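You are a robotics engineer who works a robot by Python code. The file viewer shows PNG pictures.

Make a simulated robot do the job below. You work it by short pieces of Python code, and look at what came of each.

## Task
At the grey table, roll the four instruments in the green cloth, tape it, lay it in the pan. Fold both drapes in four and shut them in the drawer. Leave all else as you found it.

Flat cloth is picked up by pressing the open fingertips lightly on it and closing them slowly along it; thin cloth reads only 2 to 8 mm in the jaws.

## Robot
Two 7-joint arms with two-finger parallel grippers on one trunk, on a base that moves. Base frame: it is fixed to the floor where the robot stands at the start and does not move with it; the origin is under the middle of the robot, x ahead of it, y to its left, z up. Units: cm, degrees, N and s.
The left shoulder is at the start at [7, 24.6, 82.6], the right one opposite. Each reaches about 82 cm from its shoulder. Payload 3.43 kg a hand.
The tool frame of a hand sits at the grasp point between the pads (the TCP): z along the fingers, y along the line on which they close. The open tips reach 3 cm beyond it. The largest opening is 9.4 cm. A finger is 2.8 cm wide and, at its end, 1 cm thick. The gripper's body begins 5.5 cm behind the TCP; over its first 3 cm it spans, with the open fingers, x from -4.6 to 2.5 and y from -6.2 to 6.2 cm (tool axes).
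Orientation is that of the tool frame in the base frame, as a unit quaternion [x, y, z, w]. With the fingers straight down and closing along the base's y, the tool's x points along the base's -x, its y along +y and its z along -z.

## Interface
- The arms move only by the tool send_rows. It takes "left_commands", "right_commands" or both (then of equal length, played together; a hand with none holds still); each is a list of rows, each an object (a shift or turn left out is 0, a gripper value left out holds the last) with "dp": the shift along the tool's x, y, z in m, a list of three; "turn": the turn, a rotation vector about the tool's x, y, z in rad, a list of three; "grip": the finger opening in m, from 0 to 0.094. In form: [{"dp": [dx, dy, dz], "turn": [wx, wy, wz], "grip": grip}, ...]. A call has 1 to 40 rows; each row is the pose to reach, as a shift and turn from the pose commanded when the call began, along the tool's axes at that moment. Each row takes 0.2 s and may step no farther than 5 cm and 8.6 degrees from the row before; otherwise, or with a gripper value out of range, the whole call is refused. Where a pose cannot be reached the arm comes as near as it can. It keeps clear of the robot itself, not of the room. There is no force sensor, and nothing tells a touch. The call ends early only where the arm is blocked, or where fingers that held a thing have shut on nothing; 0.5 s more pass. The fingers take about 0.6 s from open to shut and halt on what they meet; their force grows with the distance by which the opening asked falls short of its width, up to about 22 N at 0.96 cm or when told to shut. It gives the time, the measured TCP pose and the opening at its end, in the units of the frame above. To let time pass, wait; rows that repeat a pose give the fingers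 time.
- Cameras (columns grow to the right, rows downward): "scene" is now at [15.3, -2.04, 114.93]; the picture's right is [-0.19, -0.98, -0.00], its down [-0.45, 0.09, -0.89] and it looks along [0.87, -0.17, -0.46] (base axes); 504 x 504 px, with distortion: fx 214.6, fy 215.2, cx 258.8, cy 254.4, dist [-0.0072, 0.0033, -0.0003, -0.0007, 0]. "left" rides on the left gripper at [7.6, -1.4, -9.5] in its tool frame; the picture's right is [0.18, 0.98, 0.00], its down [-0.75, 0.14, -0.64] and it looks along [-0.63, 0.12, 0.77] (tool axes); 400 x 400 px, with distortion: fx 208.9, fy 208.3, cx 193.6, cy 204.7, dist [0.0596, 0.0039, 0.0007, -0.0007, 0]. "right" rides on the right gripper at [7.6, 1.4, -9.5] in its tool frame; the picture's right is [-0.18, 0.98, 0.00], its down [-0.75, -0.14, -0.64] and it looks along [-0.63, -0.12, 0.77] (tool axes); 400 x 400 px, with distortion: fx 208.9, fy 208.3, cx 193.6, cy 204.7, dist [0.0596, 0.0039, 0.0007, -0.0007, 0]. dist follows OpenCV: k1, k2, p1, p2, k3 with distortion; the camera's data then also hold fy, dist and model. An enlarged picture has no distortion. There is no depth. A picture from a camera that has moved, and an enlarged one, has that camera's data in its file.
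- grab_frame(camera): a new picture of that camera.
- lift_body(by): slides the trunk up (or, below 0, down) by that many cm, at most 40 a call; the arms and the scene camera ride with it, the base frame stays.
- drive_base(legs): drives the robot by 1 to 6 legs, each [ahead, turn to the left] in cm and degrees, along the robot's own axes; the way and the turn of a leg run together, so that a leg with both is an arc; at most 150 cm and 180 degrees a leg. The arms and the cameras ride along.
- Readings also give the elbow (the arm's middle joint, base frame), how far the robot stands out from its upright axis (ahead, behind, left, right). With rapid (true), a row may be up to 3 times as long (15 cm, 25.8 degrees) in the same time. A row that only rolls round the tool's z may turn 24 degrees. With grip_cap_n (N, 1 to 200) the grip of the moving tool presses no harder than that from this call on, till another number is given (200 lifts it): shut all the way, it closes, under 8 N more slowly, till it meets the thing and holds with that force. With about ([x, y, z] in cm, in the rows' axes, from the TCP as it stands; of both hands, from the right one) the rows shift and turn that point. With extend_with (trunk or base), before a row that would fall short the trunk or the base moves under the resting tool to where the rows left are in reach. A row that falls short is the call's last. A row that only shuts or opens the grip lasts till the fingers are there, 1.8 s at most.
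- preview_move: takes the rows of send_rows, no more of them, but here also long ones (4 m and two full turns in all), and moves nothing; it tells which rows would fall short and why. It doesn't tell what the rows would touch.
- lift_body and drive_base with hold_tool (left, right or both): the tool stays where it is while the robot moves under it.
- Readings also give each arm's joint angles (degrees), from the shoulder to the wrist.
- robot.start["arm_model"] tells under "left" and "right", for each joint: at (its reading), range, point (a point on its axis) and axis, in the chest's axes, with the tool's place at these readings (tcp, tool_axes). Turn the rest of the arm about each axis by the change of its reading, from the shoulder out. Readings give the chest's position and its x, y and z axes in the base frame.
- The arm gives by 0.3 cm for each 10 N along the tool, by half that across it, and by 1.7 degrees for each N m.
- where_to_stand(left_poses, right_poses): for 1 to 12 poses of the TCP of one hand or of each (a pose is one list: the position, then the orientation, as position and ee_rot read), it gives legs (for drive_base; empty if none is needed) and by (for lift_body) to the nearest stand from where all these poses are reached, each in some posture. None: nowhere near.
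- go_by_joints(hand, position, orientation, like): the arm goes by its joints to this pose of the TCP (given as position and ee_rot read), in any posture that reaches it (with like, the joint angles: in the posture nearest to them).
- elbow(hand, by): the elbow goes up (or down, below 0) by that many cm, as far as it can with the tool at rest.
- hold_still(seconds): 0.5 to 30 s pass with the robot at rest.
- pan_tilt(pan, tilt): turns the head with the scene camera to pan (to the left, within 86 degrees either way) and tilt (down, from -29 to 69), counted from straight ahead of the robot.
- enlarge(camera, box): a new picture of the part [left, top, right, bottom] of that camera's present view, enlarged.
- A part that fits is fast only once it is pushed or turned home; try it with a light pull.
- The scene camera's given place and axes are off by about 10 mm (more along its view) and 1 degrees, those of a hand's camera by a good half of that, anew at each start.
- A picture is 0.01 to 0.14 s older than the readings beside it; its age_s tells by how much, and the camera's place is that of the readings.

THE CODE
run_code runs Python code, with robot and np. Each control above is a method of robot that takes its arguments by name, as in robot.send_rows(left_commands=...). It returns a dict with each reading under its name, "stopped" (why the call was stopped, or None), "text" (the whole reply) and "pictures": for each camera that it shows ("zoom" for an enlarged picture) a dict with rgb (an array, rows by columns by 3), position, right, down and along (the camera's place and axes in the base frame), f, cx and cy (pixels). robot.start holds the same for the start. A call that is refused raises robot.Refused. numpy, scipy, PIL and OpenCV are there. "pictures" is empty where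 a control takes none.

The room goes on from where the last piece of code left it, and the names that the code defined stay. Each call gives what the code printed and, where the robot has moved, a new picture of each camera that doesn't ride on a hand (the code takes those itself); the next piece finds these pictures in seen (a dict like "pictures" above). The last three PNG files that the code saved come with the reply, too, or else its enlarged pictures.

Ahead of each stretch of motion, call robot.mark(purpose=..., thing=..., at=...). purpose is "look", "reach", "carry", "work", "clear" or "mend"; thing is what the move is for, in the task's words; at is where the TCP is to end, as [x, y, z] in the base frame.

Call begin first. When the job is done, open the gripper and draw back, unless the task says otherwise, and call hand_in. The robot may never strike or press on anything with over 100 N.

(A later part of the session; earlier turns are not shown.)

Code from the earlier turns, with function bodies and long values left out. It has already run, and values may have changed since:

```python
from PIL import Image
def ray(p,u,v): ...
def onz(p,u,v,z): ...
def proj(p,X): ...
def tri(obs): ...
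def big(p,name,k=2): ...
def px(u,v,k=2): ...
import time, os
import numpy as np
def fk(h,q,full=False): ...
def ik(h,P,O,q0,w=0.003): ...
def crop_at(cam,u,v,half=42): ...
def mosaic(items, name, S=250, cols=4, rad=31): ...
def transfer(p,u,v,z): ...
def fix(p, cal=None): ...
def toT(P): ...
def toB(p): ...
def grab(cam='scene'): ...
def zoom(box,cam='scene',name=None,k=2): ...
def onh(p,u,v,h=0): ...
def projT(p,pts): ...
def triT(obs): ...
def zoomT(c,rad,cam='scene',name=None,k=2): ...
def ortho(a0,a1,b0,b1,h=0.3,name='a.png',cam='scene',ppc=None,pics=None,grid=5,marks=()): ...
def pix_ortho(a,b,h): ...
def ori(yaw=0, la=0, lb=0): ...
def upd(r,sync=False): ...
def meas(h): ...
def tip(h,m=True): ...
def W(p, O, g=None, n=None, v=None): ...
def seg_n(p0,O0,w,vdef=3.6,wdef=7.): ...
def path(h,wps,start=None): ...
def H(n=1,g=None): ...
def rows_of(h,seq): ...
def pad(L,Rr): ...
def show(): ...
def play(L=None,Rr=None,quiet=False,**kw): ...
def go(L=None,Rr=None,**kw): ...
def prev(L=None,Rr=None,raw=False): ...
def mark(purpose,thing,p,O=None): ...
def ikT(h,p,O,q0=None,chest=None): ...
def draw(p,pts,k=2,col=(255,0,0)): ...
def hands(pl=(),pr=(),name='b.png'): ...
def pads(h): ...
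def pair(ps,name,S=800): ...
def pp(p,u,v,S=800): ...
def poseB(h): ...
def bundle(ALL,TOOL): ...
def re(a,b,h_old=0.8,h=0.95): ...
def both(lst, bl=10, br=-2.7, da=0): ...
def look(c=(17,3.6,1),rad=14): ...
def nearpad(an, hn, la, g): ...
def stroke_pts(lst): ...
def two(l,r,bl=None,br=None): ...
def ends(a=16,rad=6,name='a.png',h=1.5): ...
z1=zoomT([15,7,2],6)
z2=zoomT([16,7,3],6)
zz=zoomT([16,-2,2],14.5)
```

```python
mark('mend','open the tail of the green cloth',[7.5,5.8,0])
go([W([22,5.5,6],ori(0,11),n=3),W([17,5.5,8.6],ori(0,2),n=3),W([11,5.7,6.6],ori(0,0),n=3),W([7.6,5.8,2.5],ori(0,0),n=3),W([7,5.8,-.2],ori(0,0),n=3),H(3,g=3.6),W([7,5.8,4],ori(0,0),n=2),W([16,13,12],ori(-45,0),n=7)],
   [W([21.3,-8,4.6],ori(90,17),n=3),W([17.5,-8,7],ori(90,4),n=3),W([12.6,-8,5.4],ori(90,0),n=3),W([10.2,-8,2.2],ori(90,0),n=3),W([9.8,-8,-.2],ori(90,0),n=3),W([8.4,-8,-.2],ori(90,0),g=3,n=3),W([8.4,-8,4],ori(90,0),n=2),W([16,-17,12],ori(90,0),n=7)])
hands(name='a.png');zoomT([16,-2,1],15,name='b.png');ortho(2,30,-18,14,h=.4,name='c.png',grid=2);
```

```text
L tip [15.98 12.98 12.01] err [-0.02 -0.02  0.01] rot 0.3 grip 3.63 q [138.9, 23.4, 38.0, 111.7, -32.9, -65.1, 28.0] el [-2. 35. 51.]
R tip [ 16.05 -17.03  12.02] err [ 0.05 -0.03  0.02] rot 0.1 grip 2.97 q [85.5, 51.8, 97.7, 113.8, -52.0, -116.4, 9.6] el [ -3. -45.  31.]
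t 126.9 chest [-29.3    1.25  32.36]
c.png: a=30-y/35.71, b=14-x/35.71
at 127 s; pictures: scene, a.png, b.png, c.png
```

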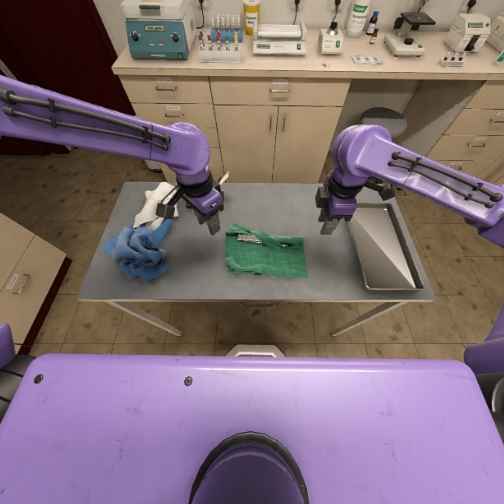

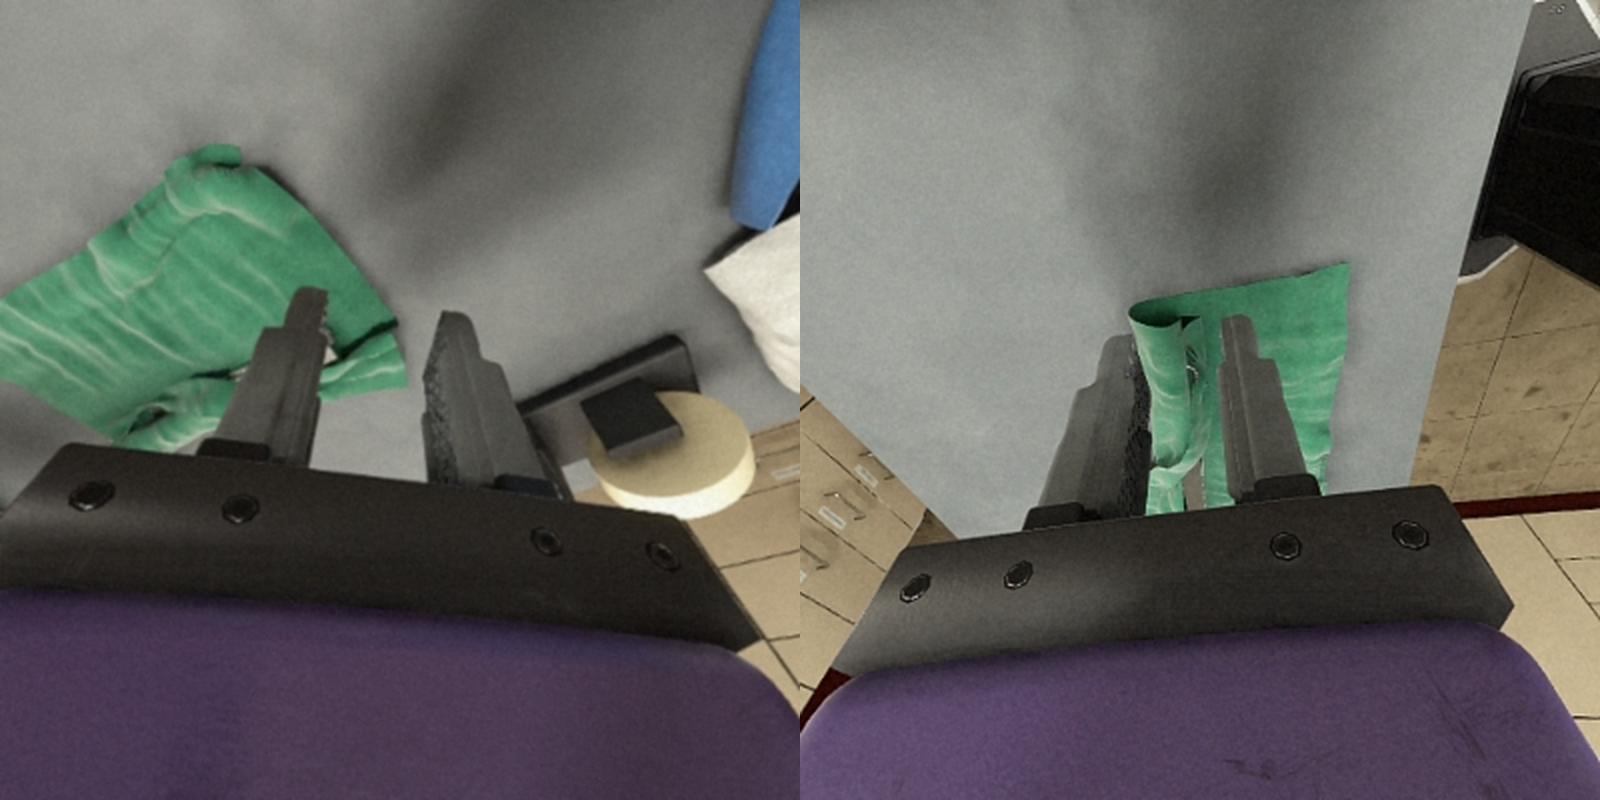

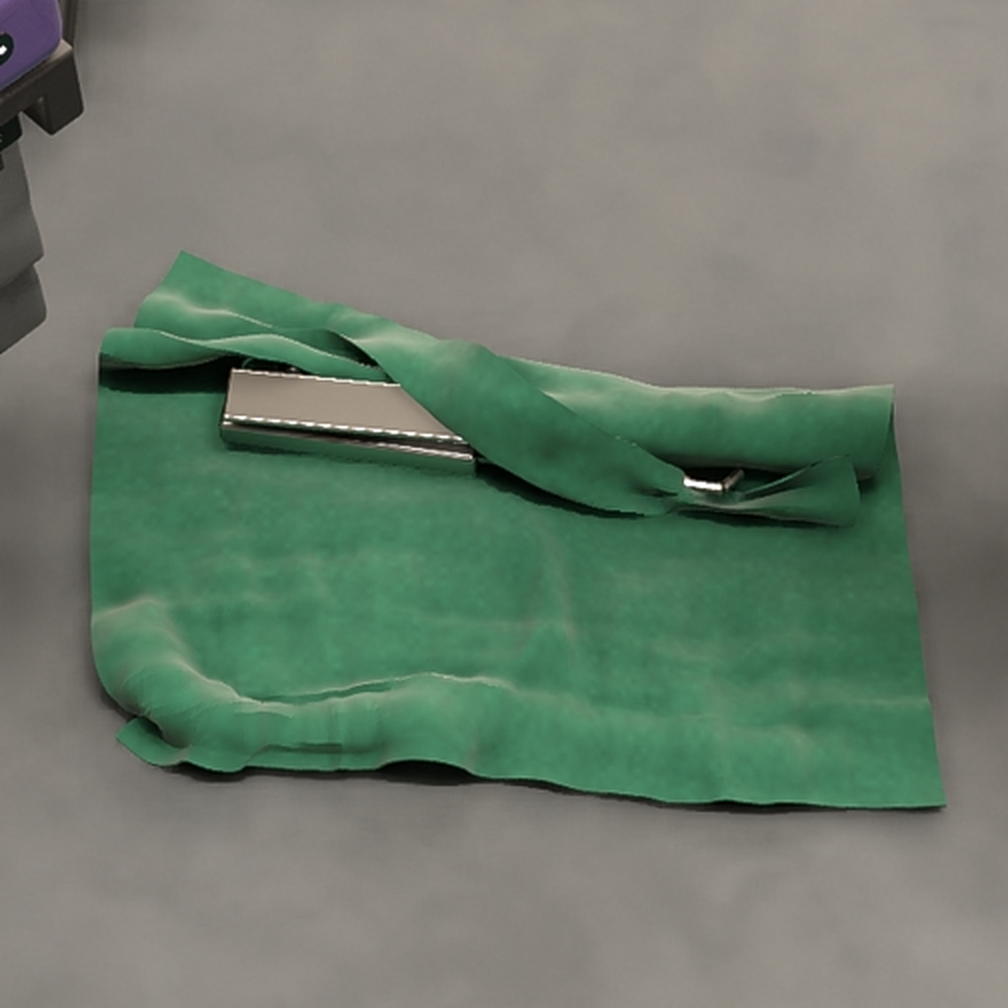

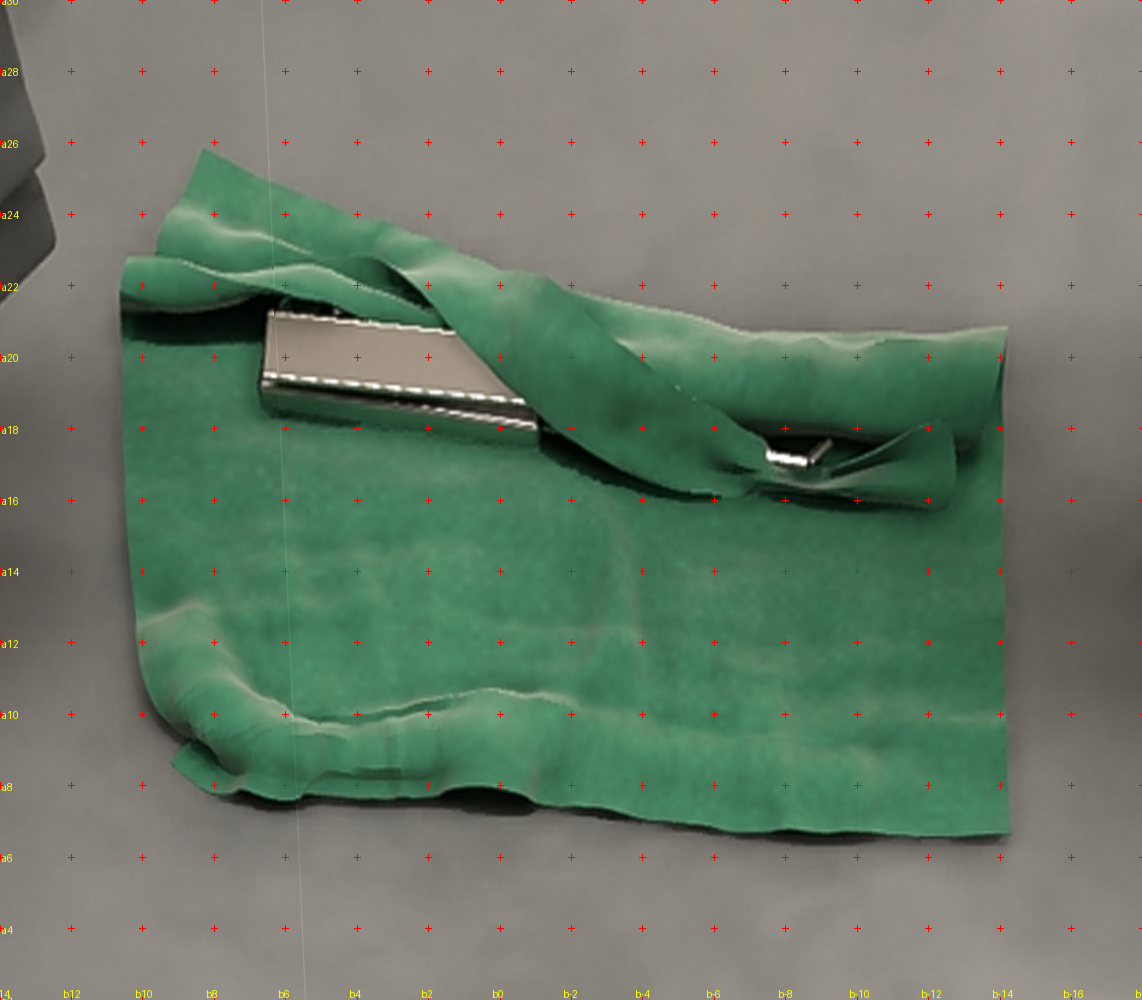

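```python
A1=zoomT([17,-11,1.5],4);A2=zoomT([17,-11,1.5],4,'right');pair([A1,A2],'a.png')
B1=zoomT([24,7,1],4);B2=zoomT([24,7,1],4,'left');pair([B1,B2],'b.png')
```

```text
at 127 s; pictures: a.png, b.png
```

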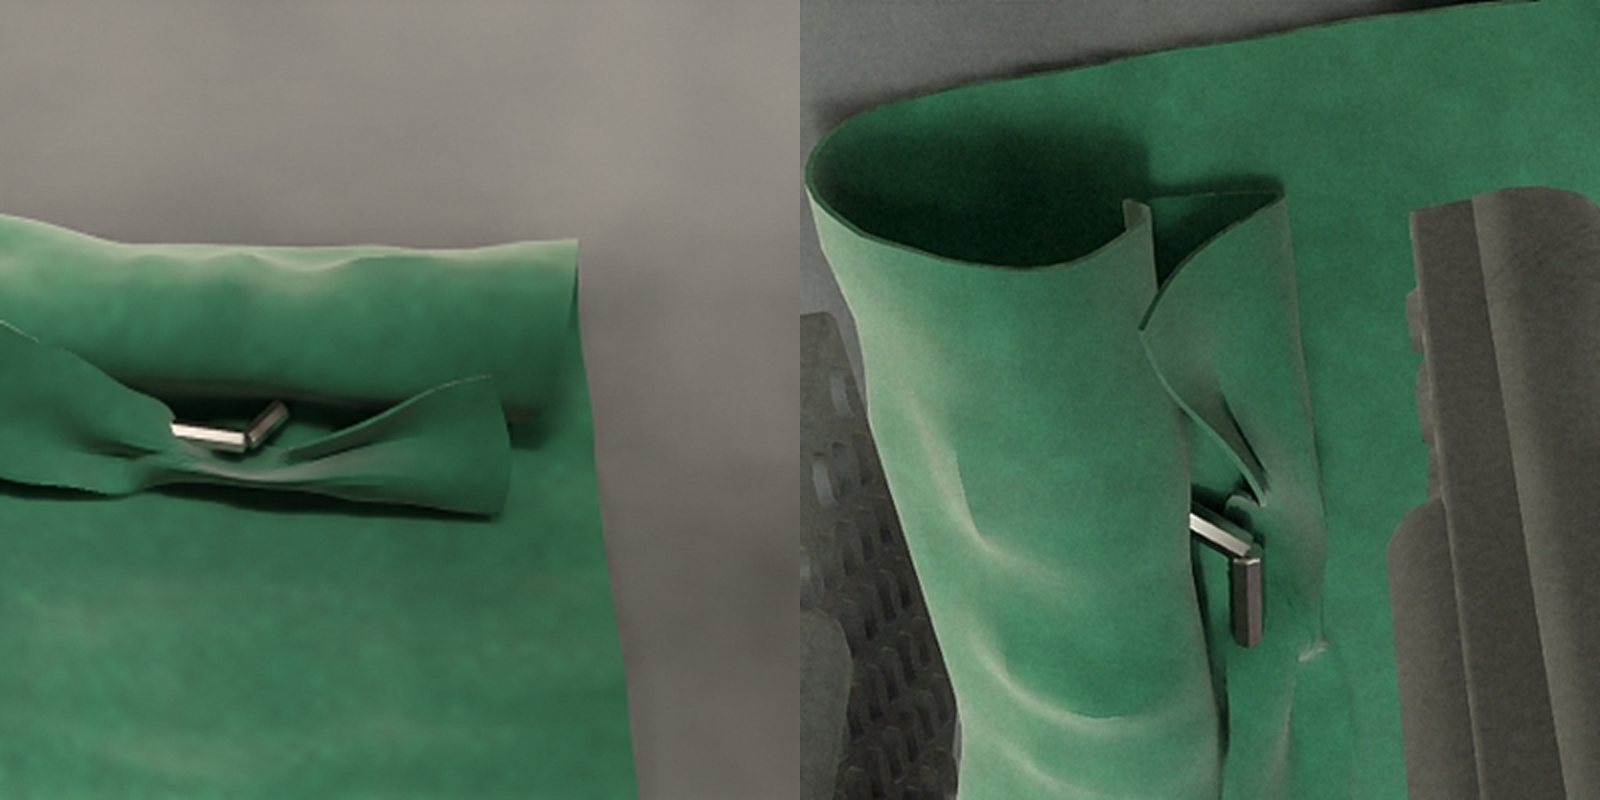

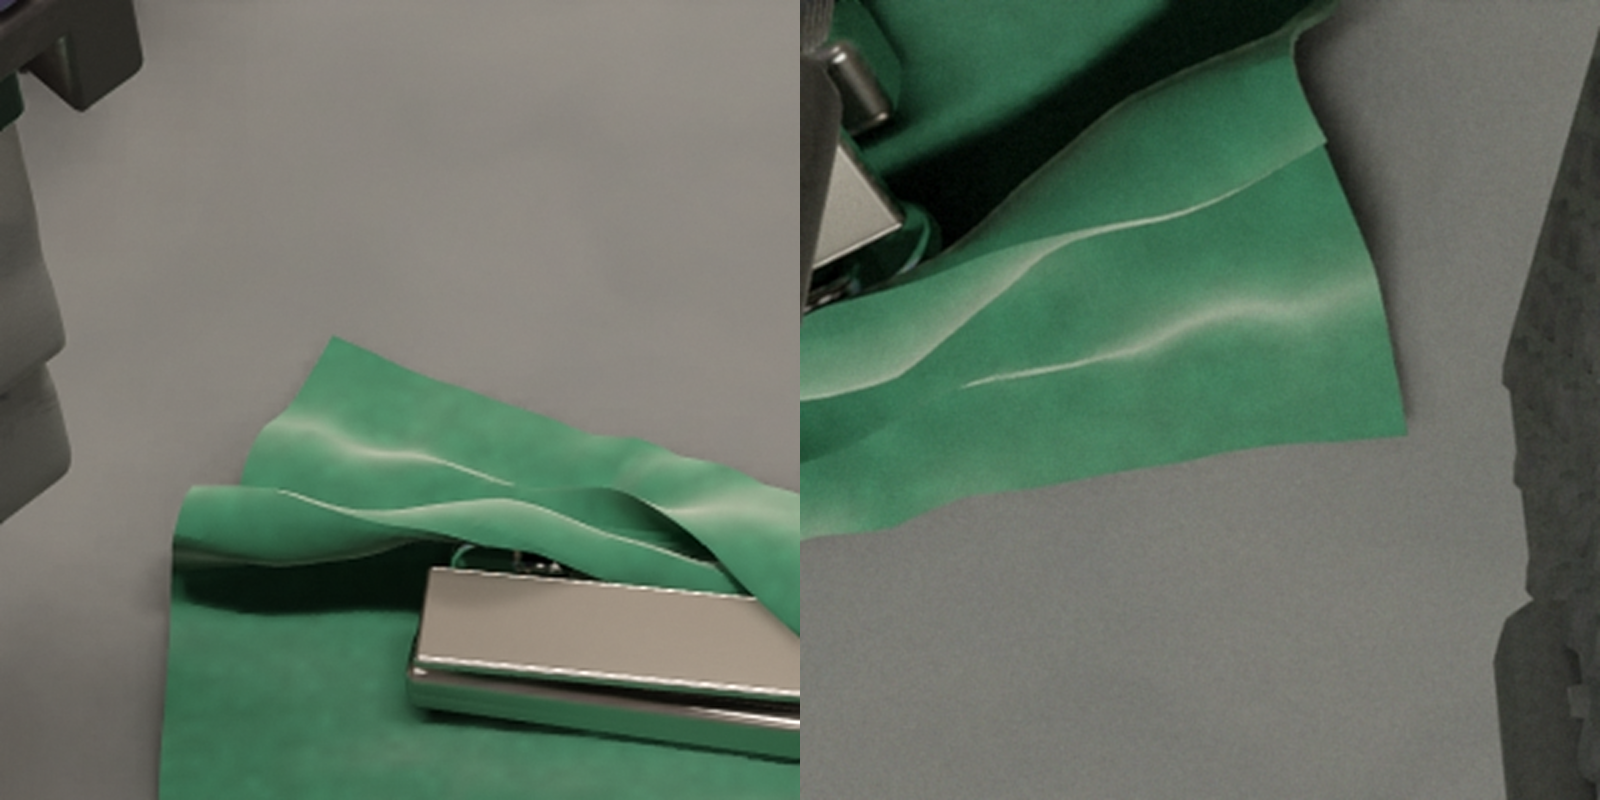

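```python
print(triT([(B1,*pp(B1,335,336)),(B2,*pp(B2,607,435))]),triT([(A1,*pp(A1,490,377)),(A2,*pp(A2,341,330))]))
mark('mend','left corner of the inner flap',[24.3,7.3,-.2])
go([W([24.3,7.3,4],ori(-113,3),g=3,n=10),W([24.3,7.3,-.22],ori(-113,3),n=4),H(1)],quiet=True)
b1=zoomT([24,8,0],4.5,'left')
go([W([23.7,7.55,-.22],ori(-113,4),g=0,n=7),H(2)])
b2=zoomT([24,8,0],4.5,'left');pair([b1,b2],'a.png')
```

```text
(array([25.87,  8.25,  0.41]), [0.05, 0.05]) (array([ 17.3 , -12.21,   1.94]), [0.06, 0.06])
L tip [23.74  7.5   0.09] err [ 0.04 -0.05  0.31] rot 0.6 grip 0.18 q [103.6, 15.1, 53.1, 80.3, -45.0, -74.0, -38.0] el [ 6. 31. 37.]
R tip [ 15.94 -17.    12.04] err [-0.06 -0.    0.04] rot 0.3 grip 2.97 q [85.4, 51.8, 97.7, 113.9, -52.2, -116.3, 9.7] el [ -3. -45.  31.]
t 132.0 chest [-29.37   1.24  32.45]
at 132 s; pictures: scene, a.png
```

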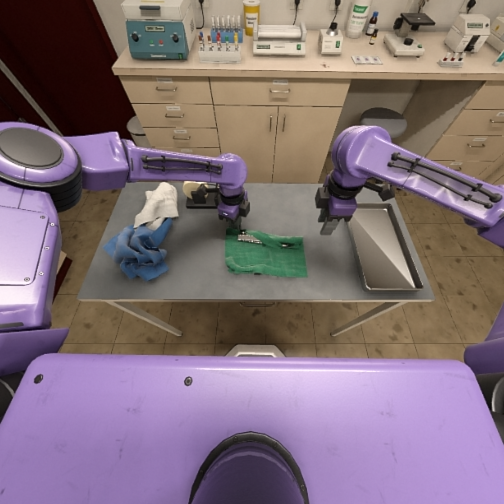

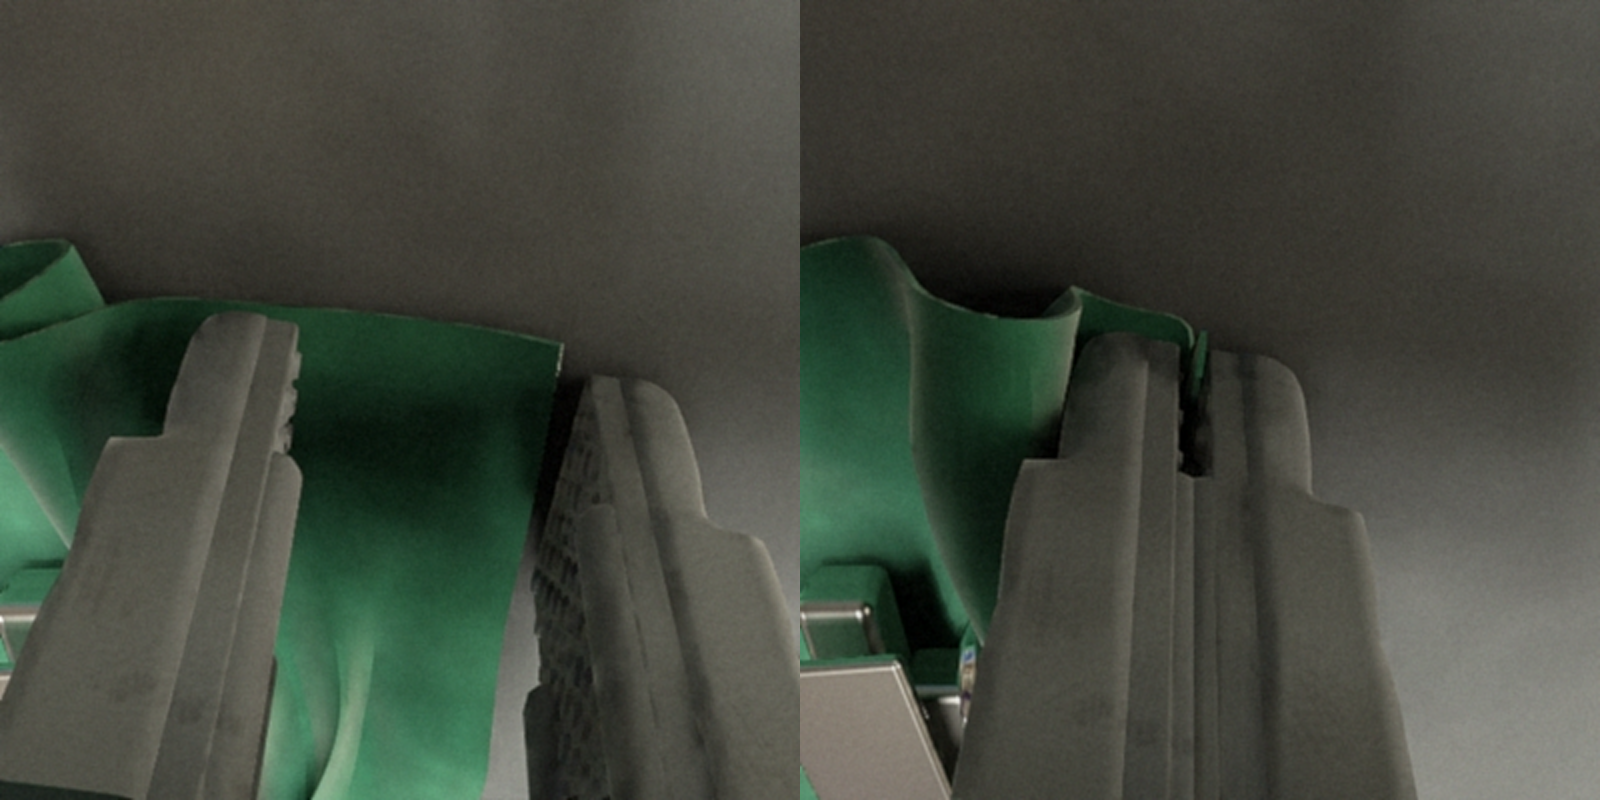

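```python
mark('mend','inner flap over the instruments',[17.6,8.6,2.6])
go([W([23.2,7.8,3],ori(-109,-4),n=2),W([21,8.3,4.8],ori(-103,-16),n=3),W([18.6,8.6,4],ori(-98,-30),n=3),W([17.5,8.6,2.4],ori(-96,-42),n=2)])
b1=zoomT([19,7,1],6,'left');b2=zoomT([19,-2,1],14);pair([b1,b2],'a.png')
```

```text
L tip [17.46  8.59  2.41] err [-0.04 -0.01  0.01] rot 0.2 grip 0.18 q [121.5, 10.0, 37.6, 127.7, -118.1, -69.5, 60.6] el [ 4. 29. 46.]
R tip [ 16.   -16.98  12.03] err [0.   0.02 0.03] rot 0.3 grip 2.97 q [85.4, 51.8, 97.7, 113.9, -52.2, -116.3, 9.6] el [ -3. -45.  31.]
t 134.6 chest [-29.3    1.28  32.49]
at 135 s; pictures: scene, a.png
```

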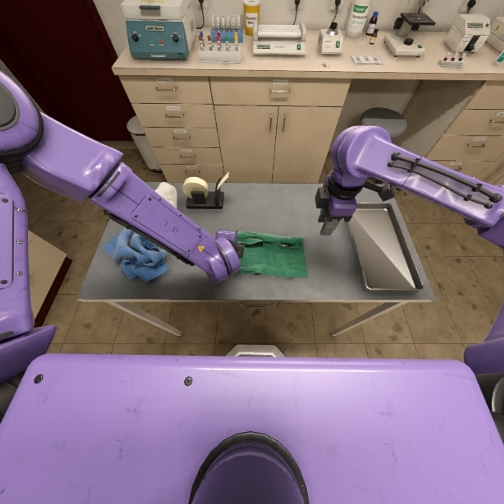

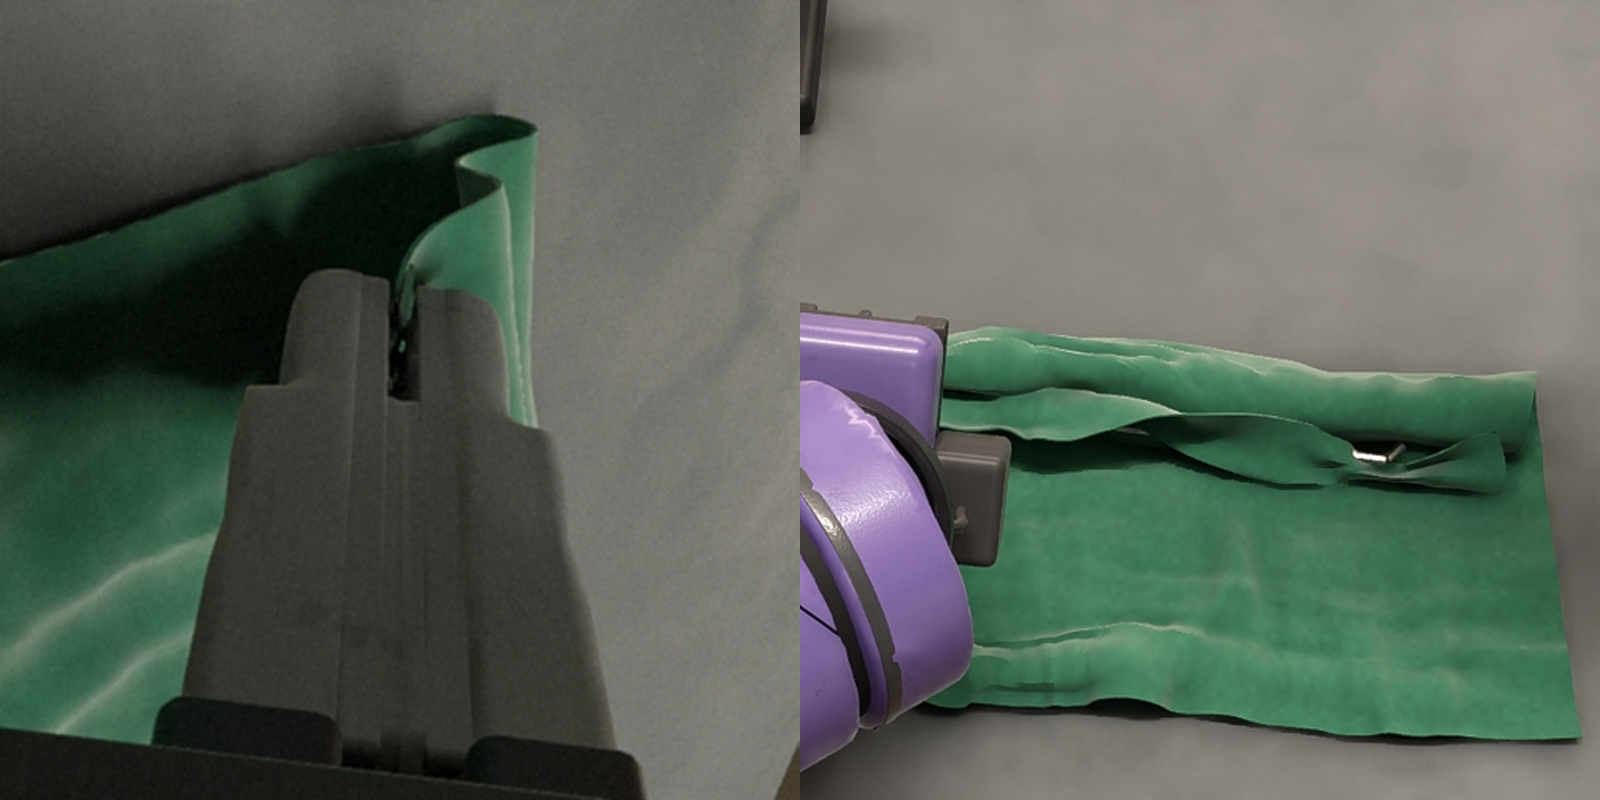

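```python
mark('reach','near edge of the green cloth',[8.5,3.8,3])
go([W([16.8,8.6,1.8],ori(-96,-46),n=1),H(1,g=2),H(1),W([14.3,8.6,3.4],ori(-95,-40),n=2),W([8.5,4.3,3],ori(-92,-3),g=2.8,n=7)],
   [H(3),W([7.5,-9.2,3],ori(88,-3),g=2.8,n=10)])
hands(name='a.png');zoomT([16,-2,1],15,name='b.png');
pl,_=ortho(4,14,-2,12,h=.3,name=None,cam='left');o1=_;pr,_=ortho(4,14,-16,-2,h=.3,name=None,cam='right')
ortho(4,14,-2,12,h=.3,name='t1.png',pics=pl,grid=1,ppc=55);ortho(4,14,-16,-2,h=.3,name='t2.png',pics=pr,grid=1,ppc=55)
Image.fromarray(np.hstack([np.array(Image.open('t1.png')),np.array(Image.open('t2.png'))])).save('c.png');os.remove('t1.png');os.remove('t2.png')
```

```text
L tip [8.51 4.26 3.01] err [ 0.01 -0.04  0.01] rot 0.1 grip 2.88 q [119.8, 15.8, 51.2, 118.8, -62.2, -61.0, 15.5] el [ 4. 31. 45.]
R tip [ 7.53 -9.21  2.98] err [ 0.03 -0.01 -0.02] rot 0.3 grip 2.97 q [76.4, 44.1, 89.3, 127.3, -73.1, -106.3, 28.6] el [ -1. -42.  27.]
t 138.0 chest [-29.28   1.24  32.37]
t1.png: a=14-y/55.00, b=12-x/55.00
t2.png: a=14-y/55.00, b=-2-x/55.00
at 138 s; pictures: scene, a.png, b.png, c.png
```

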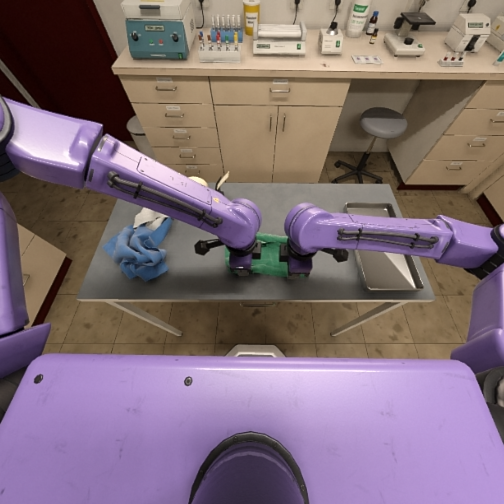

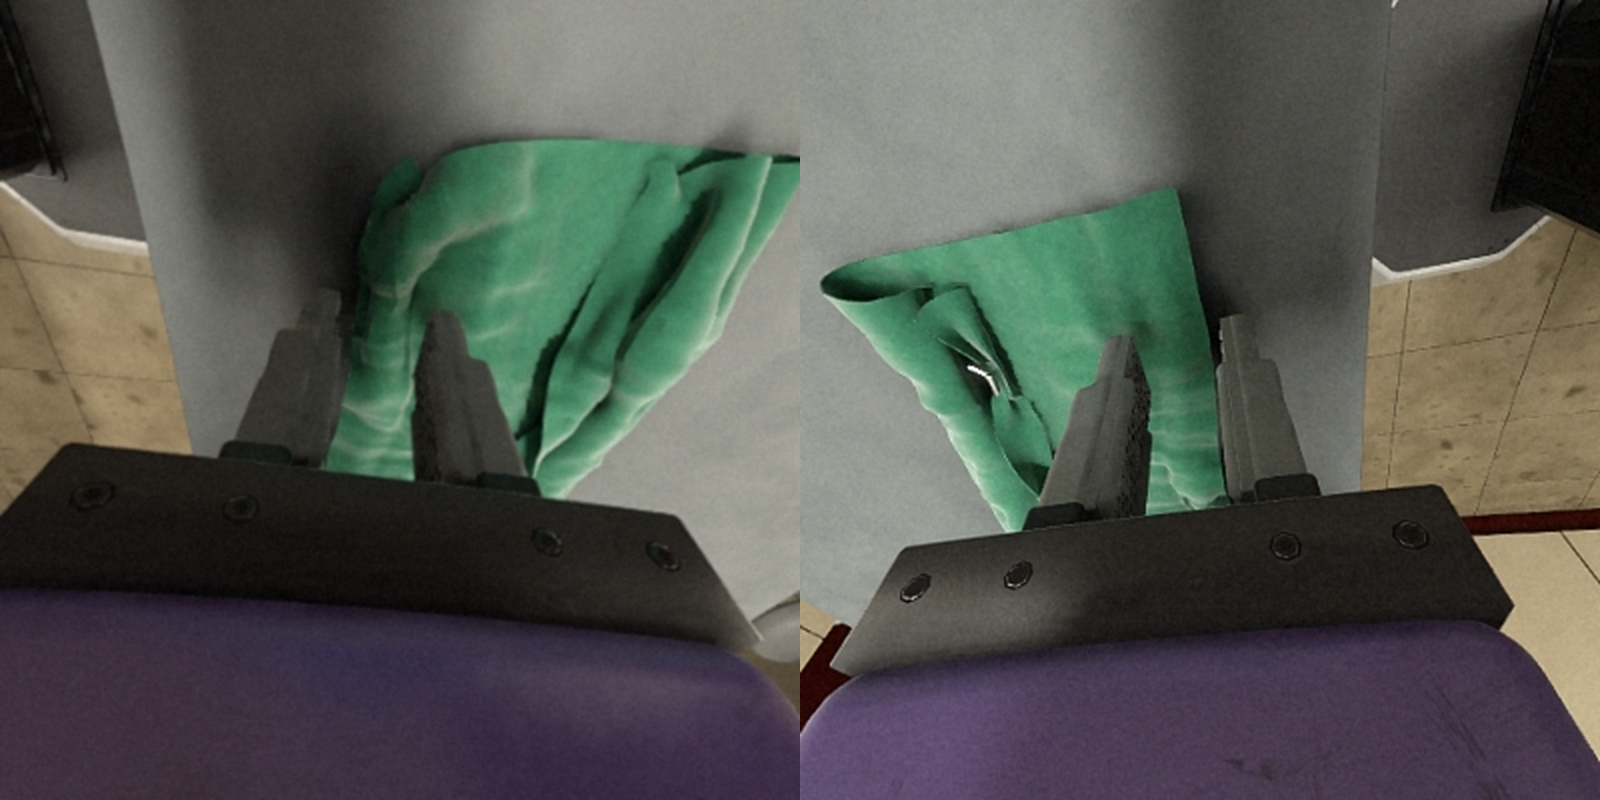

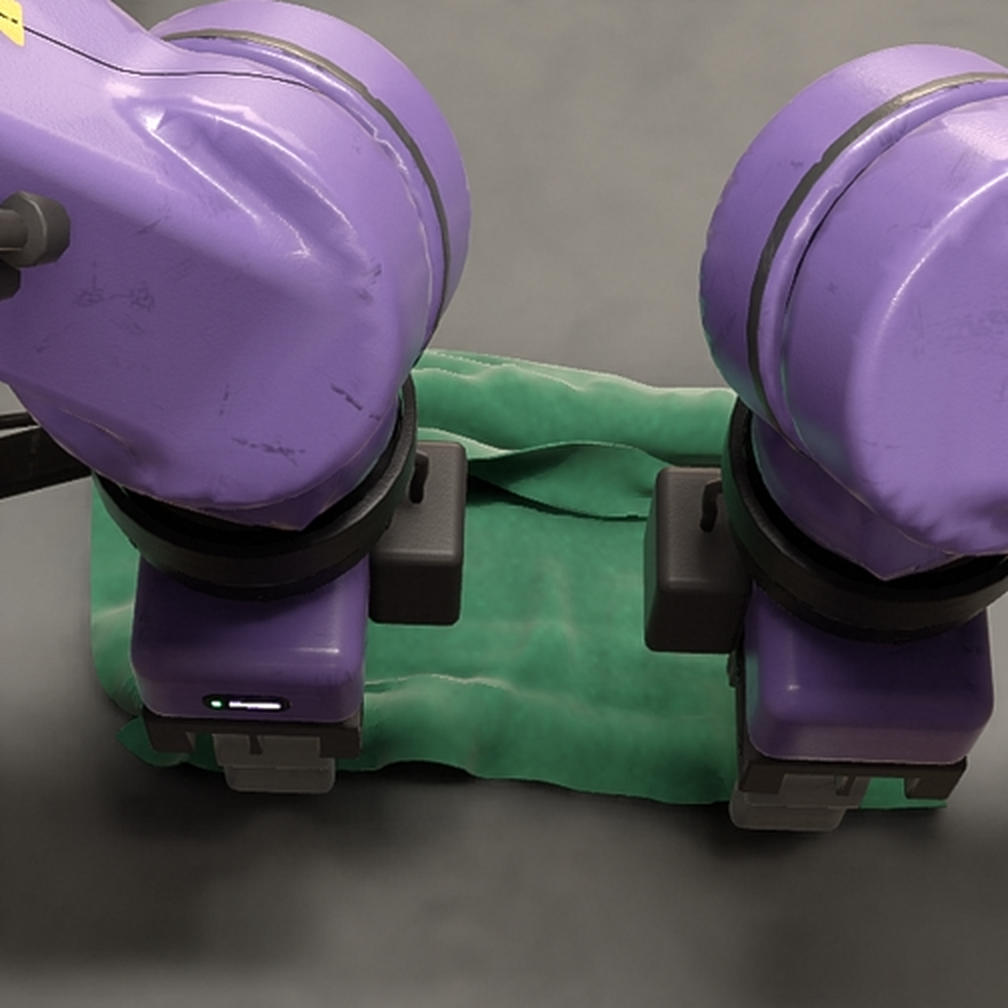

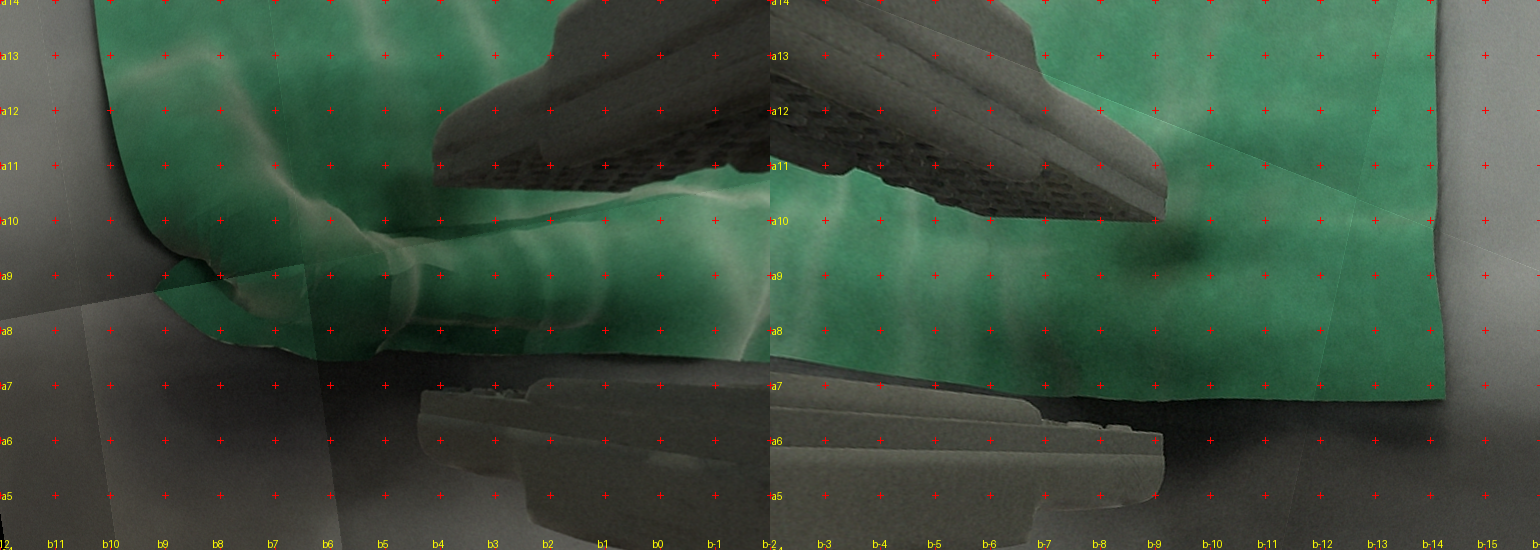

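```python
mark('reach','near edge of the green cloth',[8.7,4,-.2])
go([W([8.1,4,-.22],ori(-92,-3),n=3),H(1),W([9,4,-.22],ori(-92,-4),g=0,n=7),H(2)],[W([7.4,-9.2,-.22],ori(88,-3),n=3),H(1),W([8.3,-9.2,-.22],ori(88,-4),g=0,n=7),H(2)])
ends(a=10,rad=5,h=.5);
```

```text
L tip [8.65 3.96 0.09] err [-0.35 -0.04  0.31] rot 0.4 grip 0.62 q [116.5, 12.6, 48.6, 116.6, -67.5, -57.1, 16.7] el [ 5. 30. 44.]
R tip [ 8.15 -9.18  0.02] err [-0.15  0.02  0.24] rot 0.3 grip 0.18 q [71.9, 43.5, 88.3, 124.6, -80.4, -103.3, 25.6] el [ -1. -42.  25.]
t 140.7 chest [-29.49   1.28  32.49]
at 141 s; pictures: scene, a.png
```

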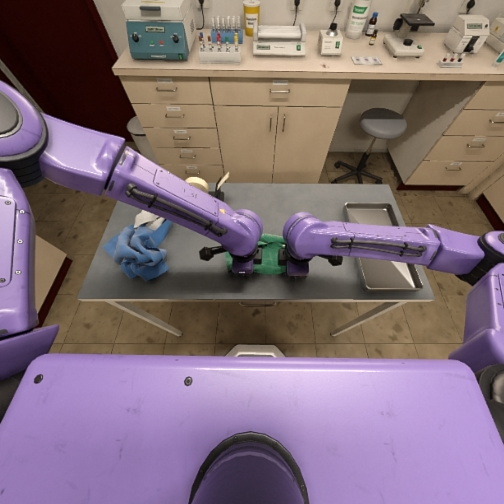

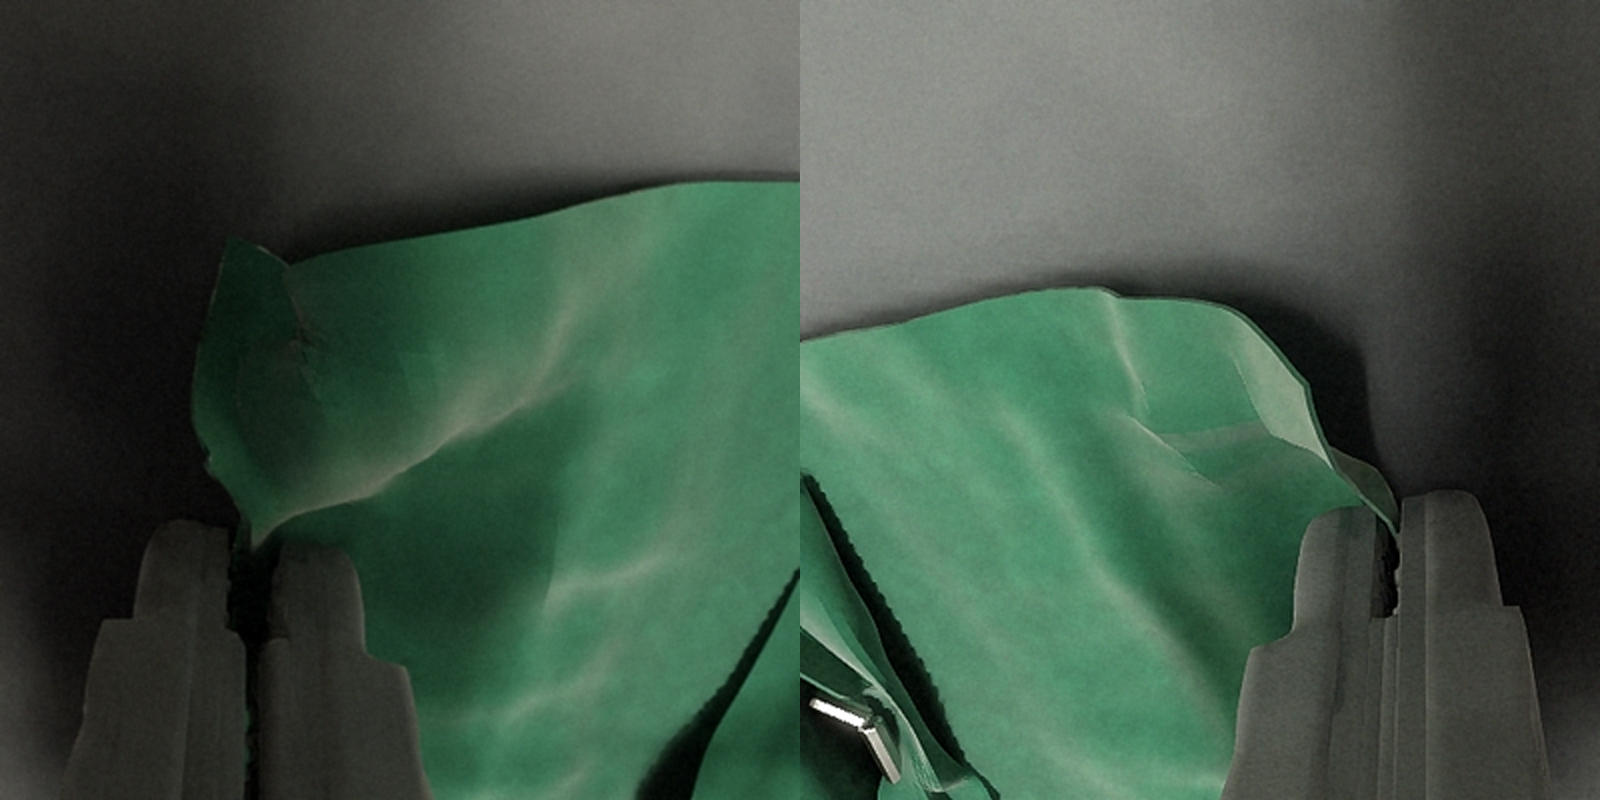

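```python
mark('work','wrap the tail over the roll',[23.8,4,1])
Lw=[W([a,4,h],ori(-92,la),n=n) for a,h,la,n in[(9.6,2.6,-6,2),(12.3,6.3,-4,2),(17,8.3,3,3),(21.5,7.4,11,3),(24.2,4.4,18,2),(24.3,1.8,22,2),(23.9,1,22,1)]]
Rw=[W([a,-9.3,h],ori(88,la),n=n) for a,h,la,n in[(8.8,2.6,-6,2),(11.3,6.2,-4,2),(16,8.1,5,3),(20.3,7.1,15,3),(22.8,4.3,25,2),(22.9,1.8,32,2),(22.5,1,32,1)]]
go(Lw,Rw)
ends(a=21,rad=7,h=1);zoomT([20,-2,2],14.5,name='b.png');
```

```text
L tip [23.85  4.    0.97] err [-0.05 -0.   -0.03] rot 0.3 grip 0.18 q [93.5, 1.3, 57.1, 49.3, -18.1, -102.1, -20.8] el [ 7. 24. 33.]
R tip [22.51 -9.35  1.02] err [ 0.01 -0.05  0.02] rot 0.2 grip 0.18 q [77.5, 9.8, 89.5, 45.3, -29.0, -133.8, -2.3] el [  6. -26.  26.]
t 144.3 chest [-29.31   1.25  32.46]
at 144 s; pictures: scene, a.png, b.png
```

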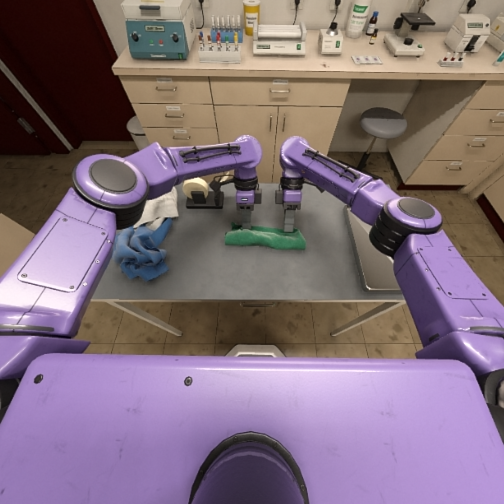

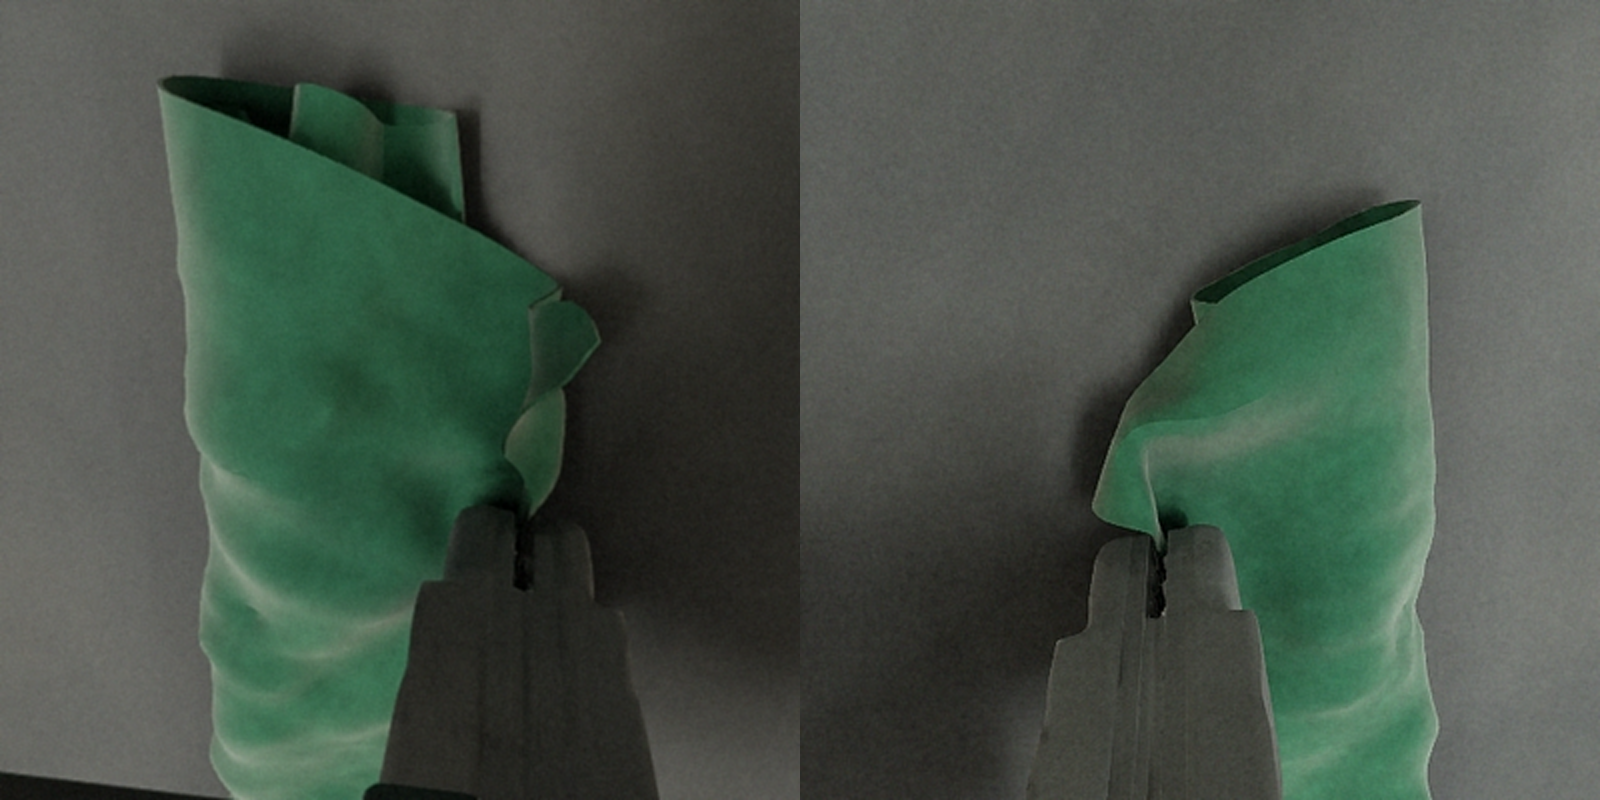

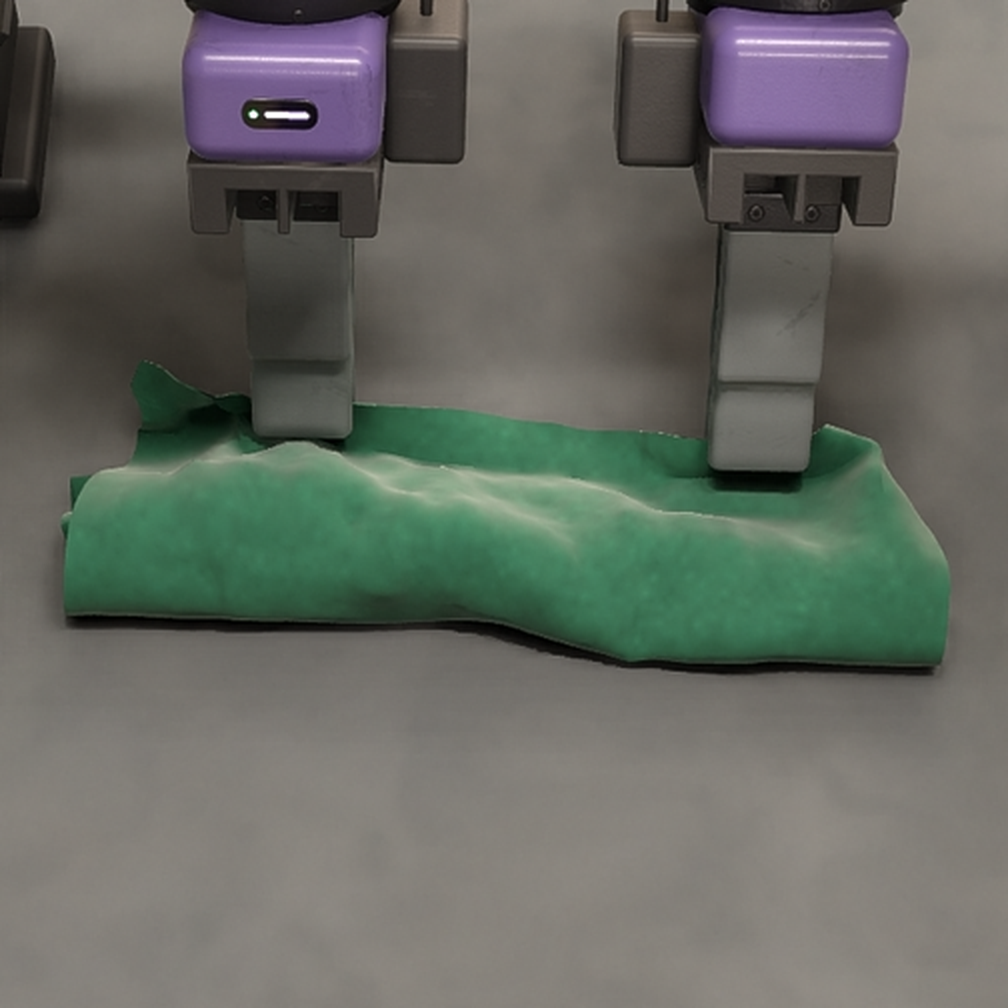

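```python
mark('work','wrap the tail over the roll',[27,4,.5])
go([W([24.7,4,.7],ori(-92,10),n=2),W([25.5,4,.6],ori(-92,5),g=1.6,n=1),H(1),W([27.4,4,.5],ori(-92,0),n=3),W([27.4,4,4],ori(-92,0),n=2),W([21.5,3.5,6.5],ori(-94,3),g=7.5,n=3)],
   [W([23.8,-9.3,.7],ori(88,17),n=2),W([24.6,-9.3,.6],ori(88,9),g=1.6,n=1),H(1),W([26.6,-9.3,.5],ori(88,0),n=3),W([26.6,-9.3,4],ori(88,0),n=2),W([20.3,-8.5,6.5],ori(86,3),g=7.5,n=3)])
ends(a=21,rad=7,h=1);zoomT([20,-2,2],14.5,name='b.png');ortho(12,30,-18,14,h=.6,name='c.png',grid=2);
```

```text
L tip [21.48  3.55  6.53] err [-0.02  0.05  0.03] rot 0.4 grip 7.52 q [112.3, 12.3, 55.1, 85.7, -38.9, -77.6, -11.6] el [ 5. 29. 42.]
R tip [20.35 -8.54  6.45] err [ 0.05 -0.04 -0.05] rot 0.3 grip 7.52 q [83.5, 31.7, 91.5, 94.6, -57.8, -109.8, 11.5] el [  3. -37.  30.]
t 147.2 chest [-29.26   1.27  32.48]
c.png: a=30-y/40.62, b=14-x/40.62
at 147 s; pictures: scene, a.png, b.png, c.png
```

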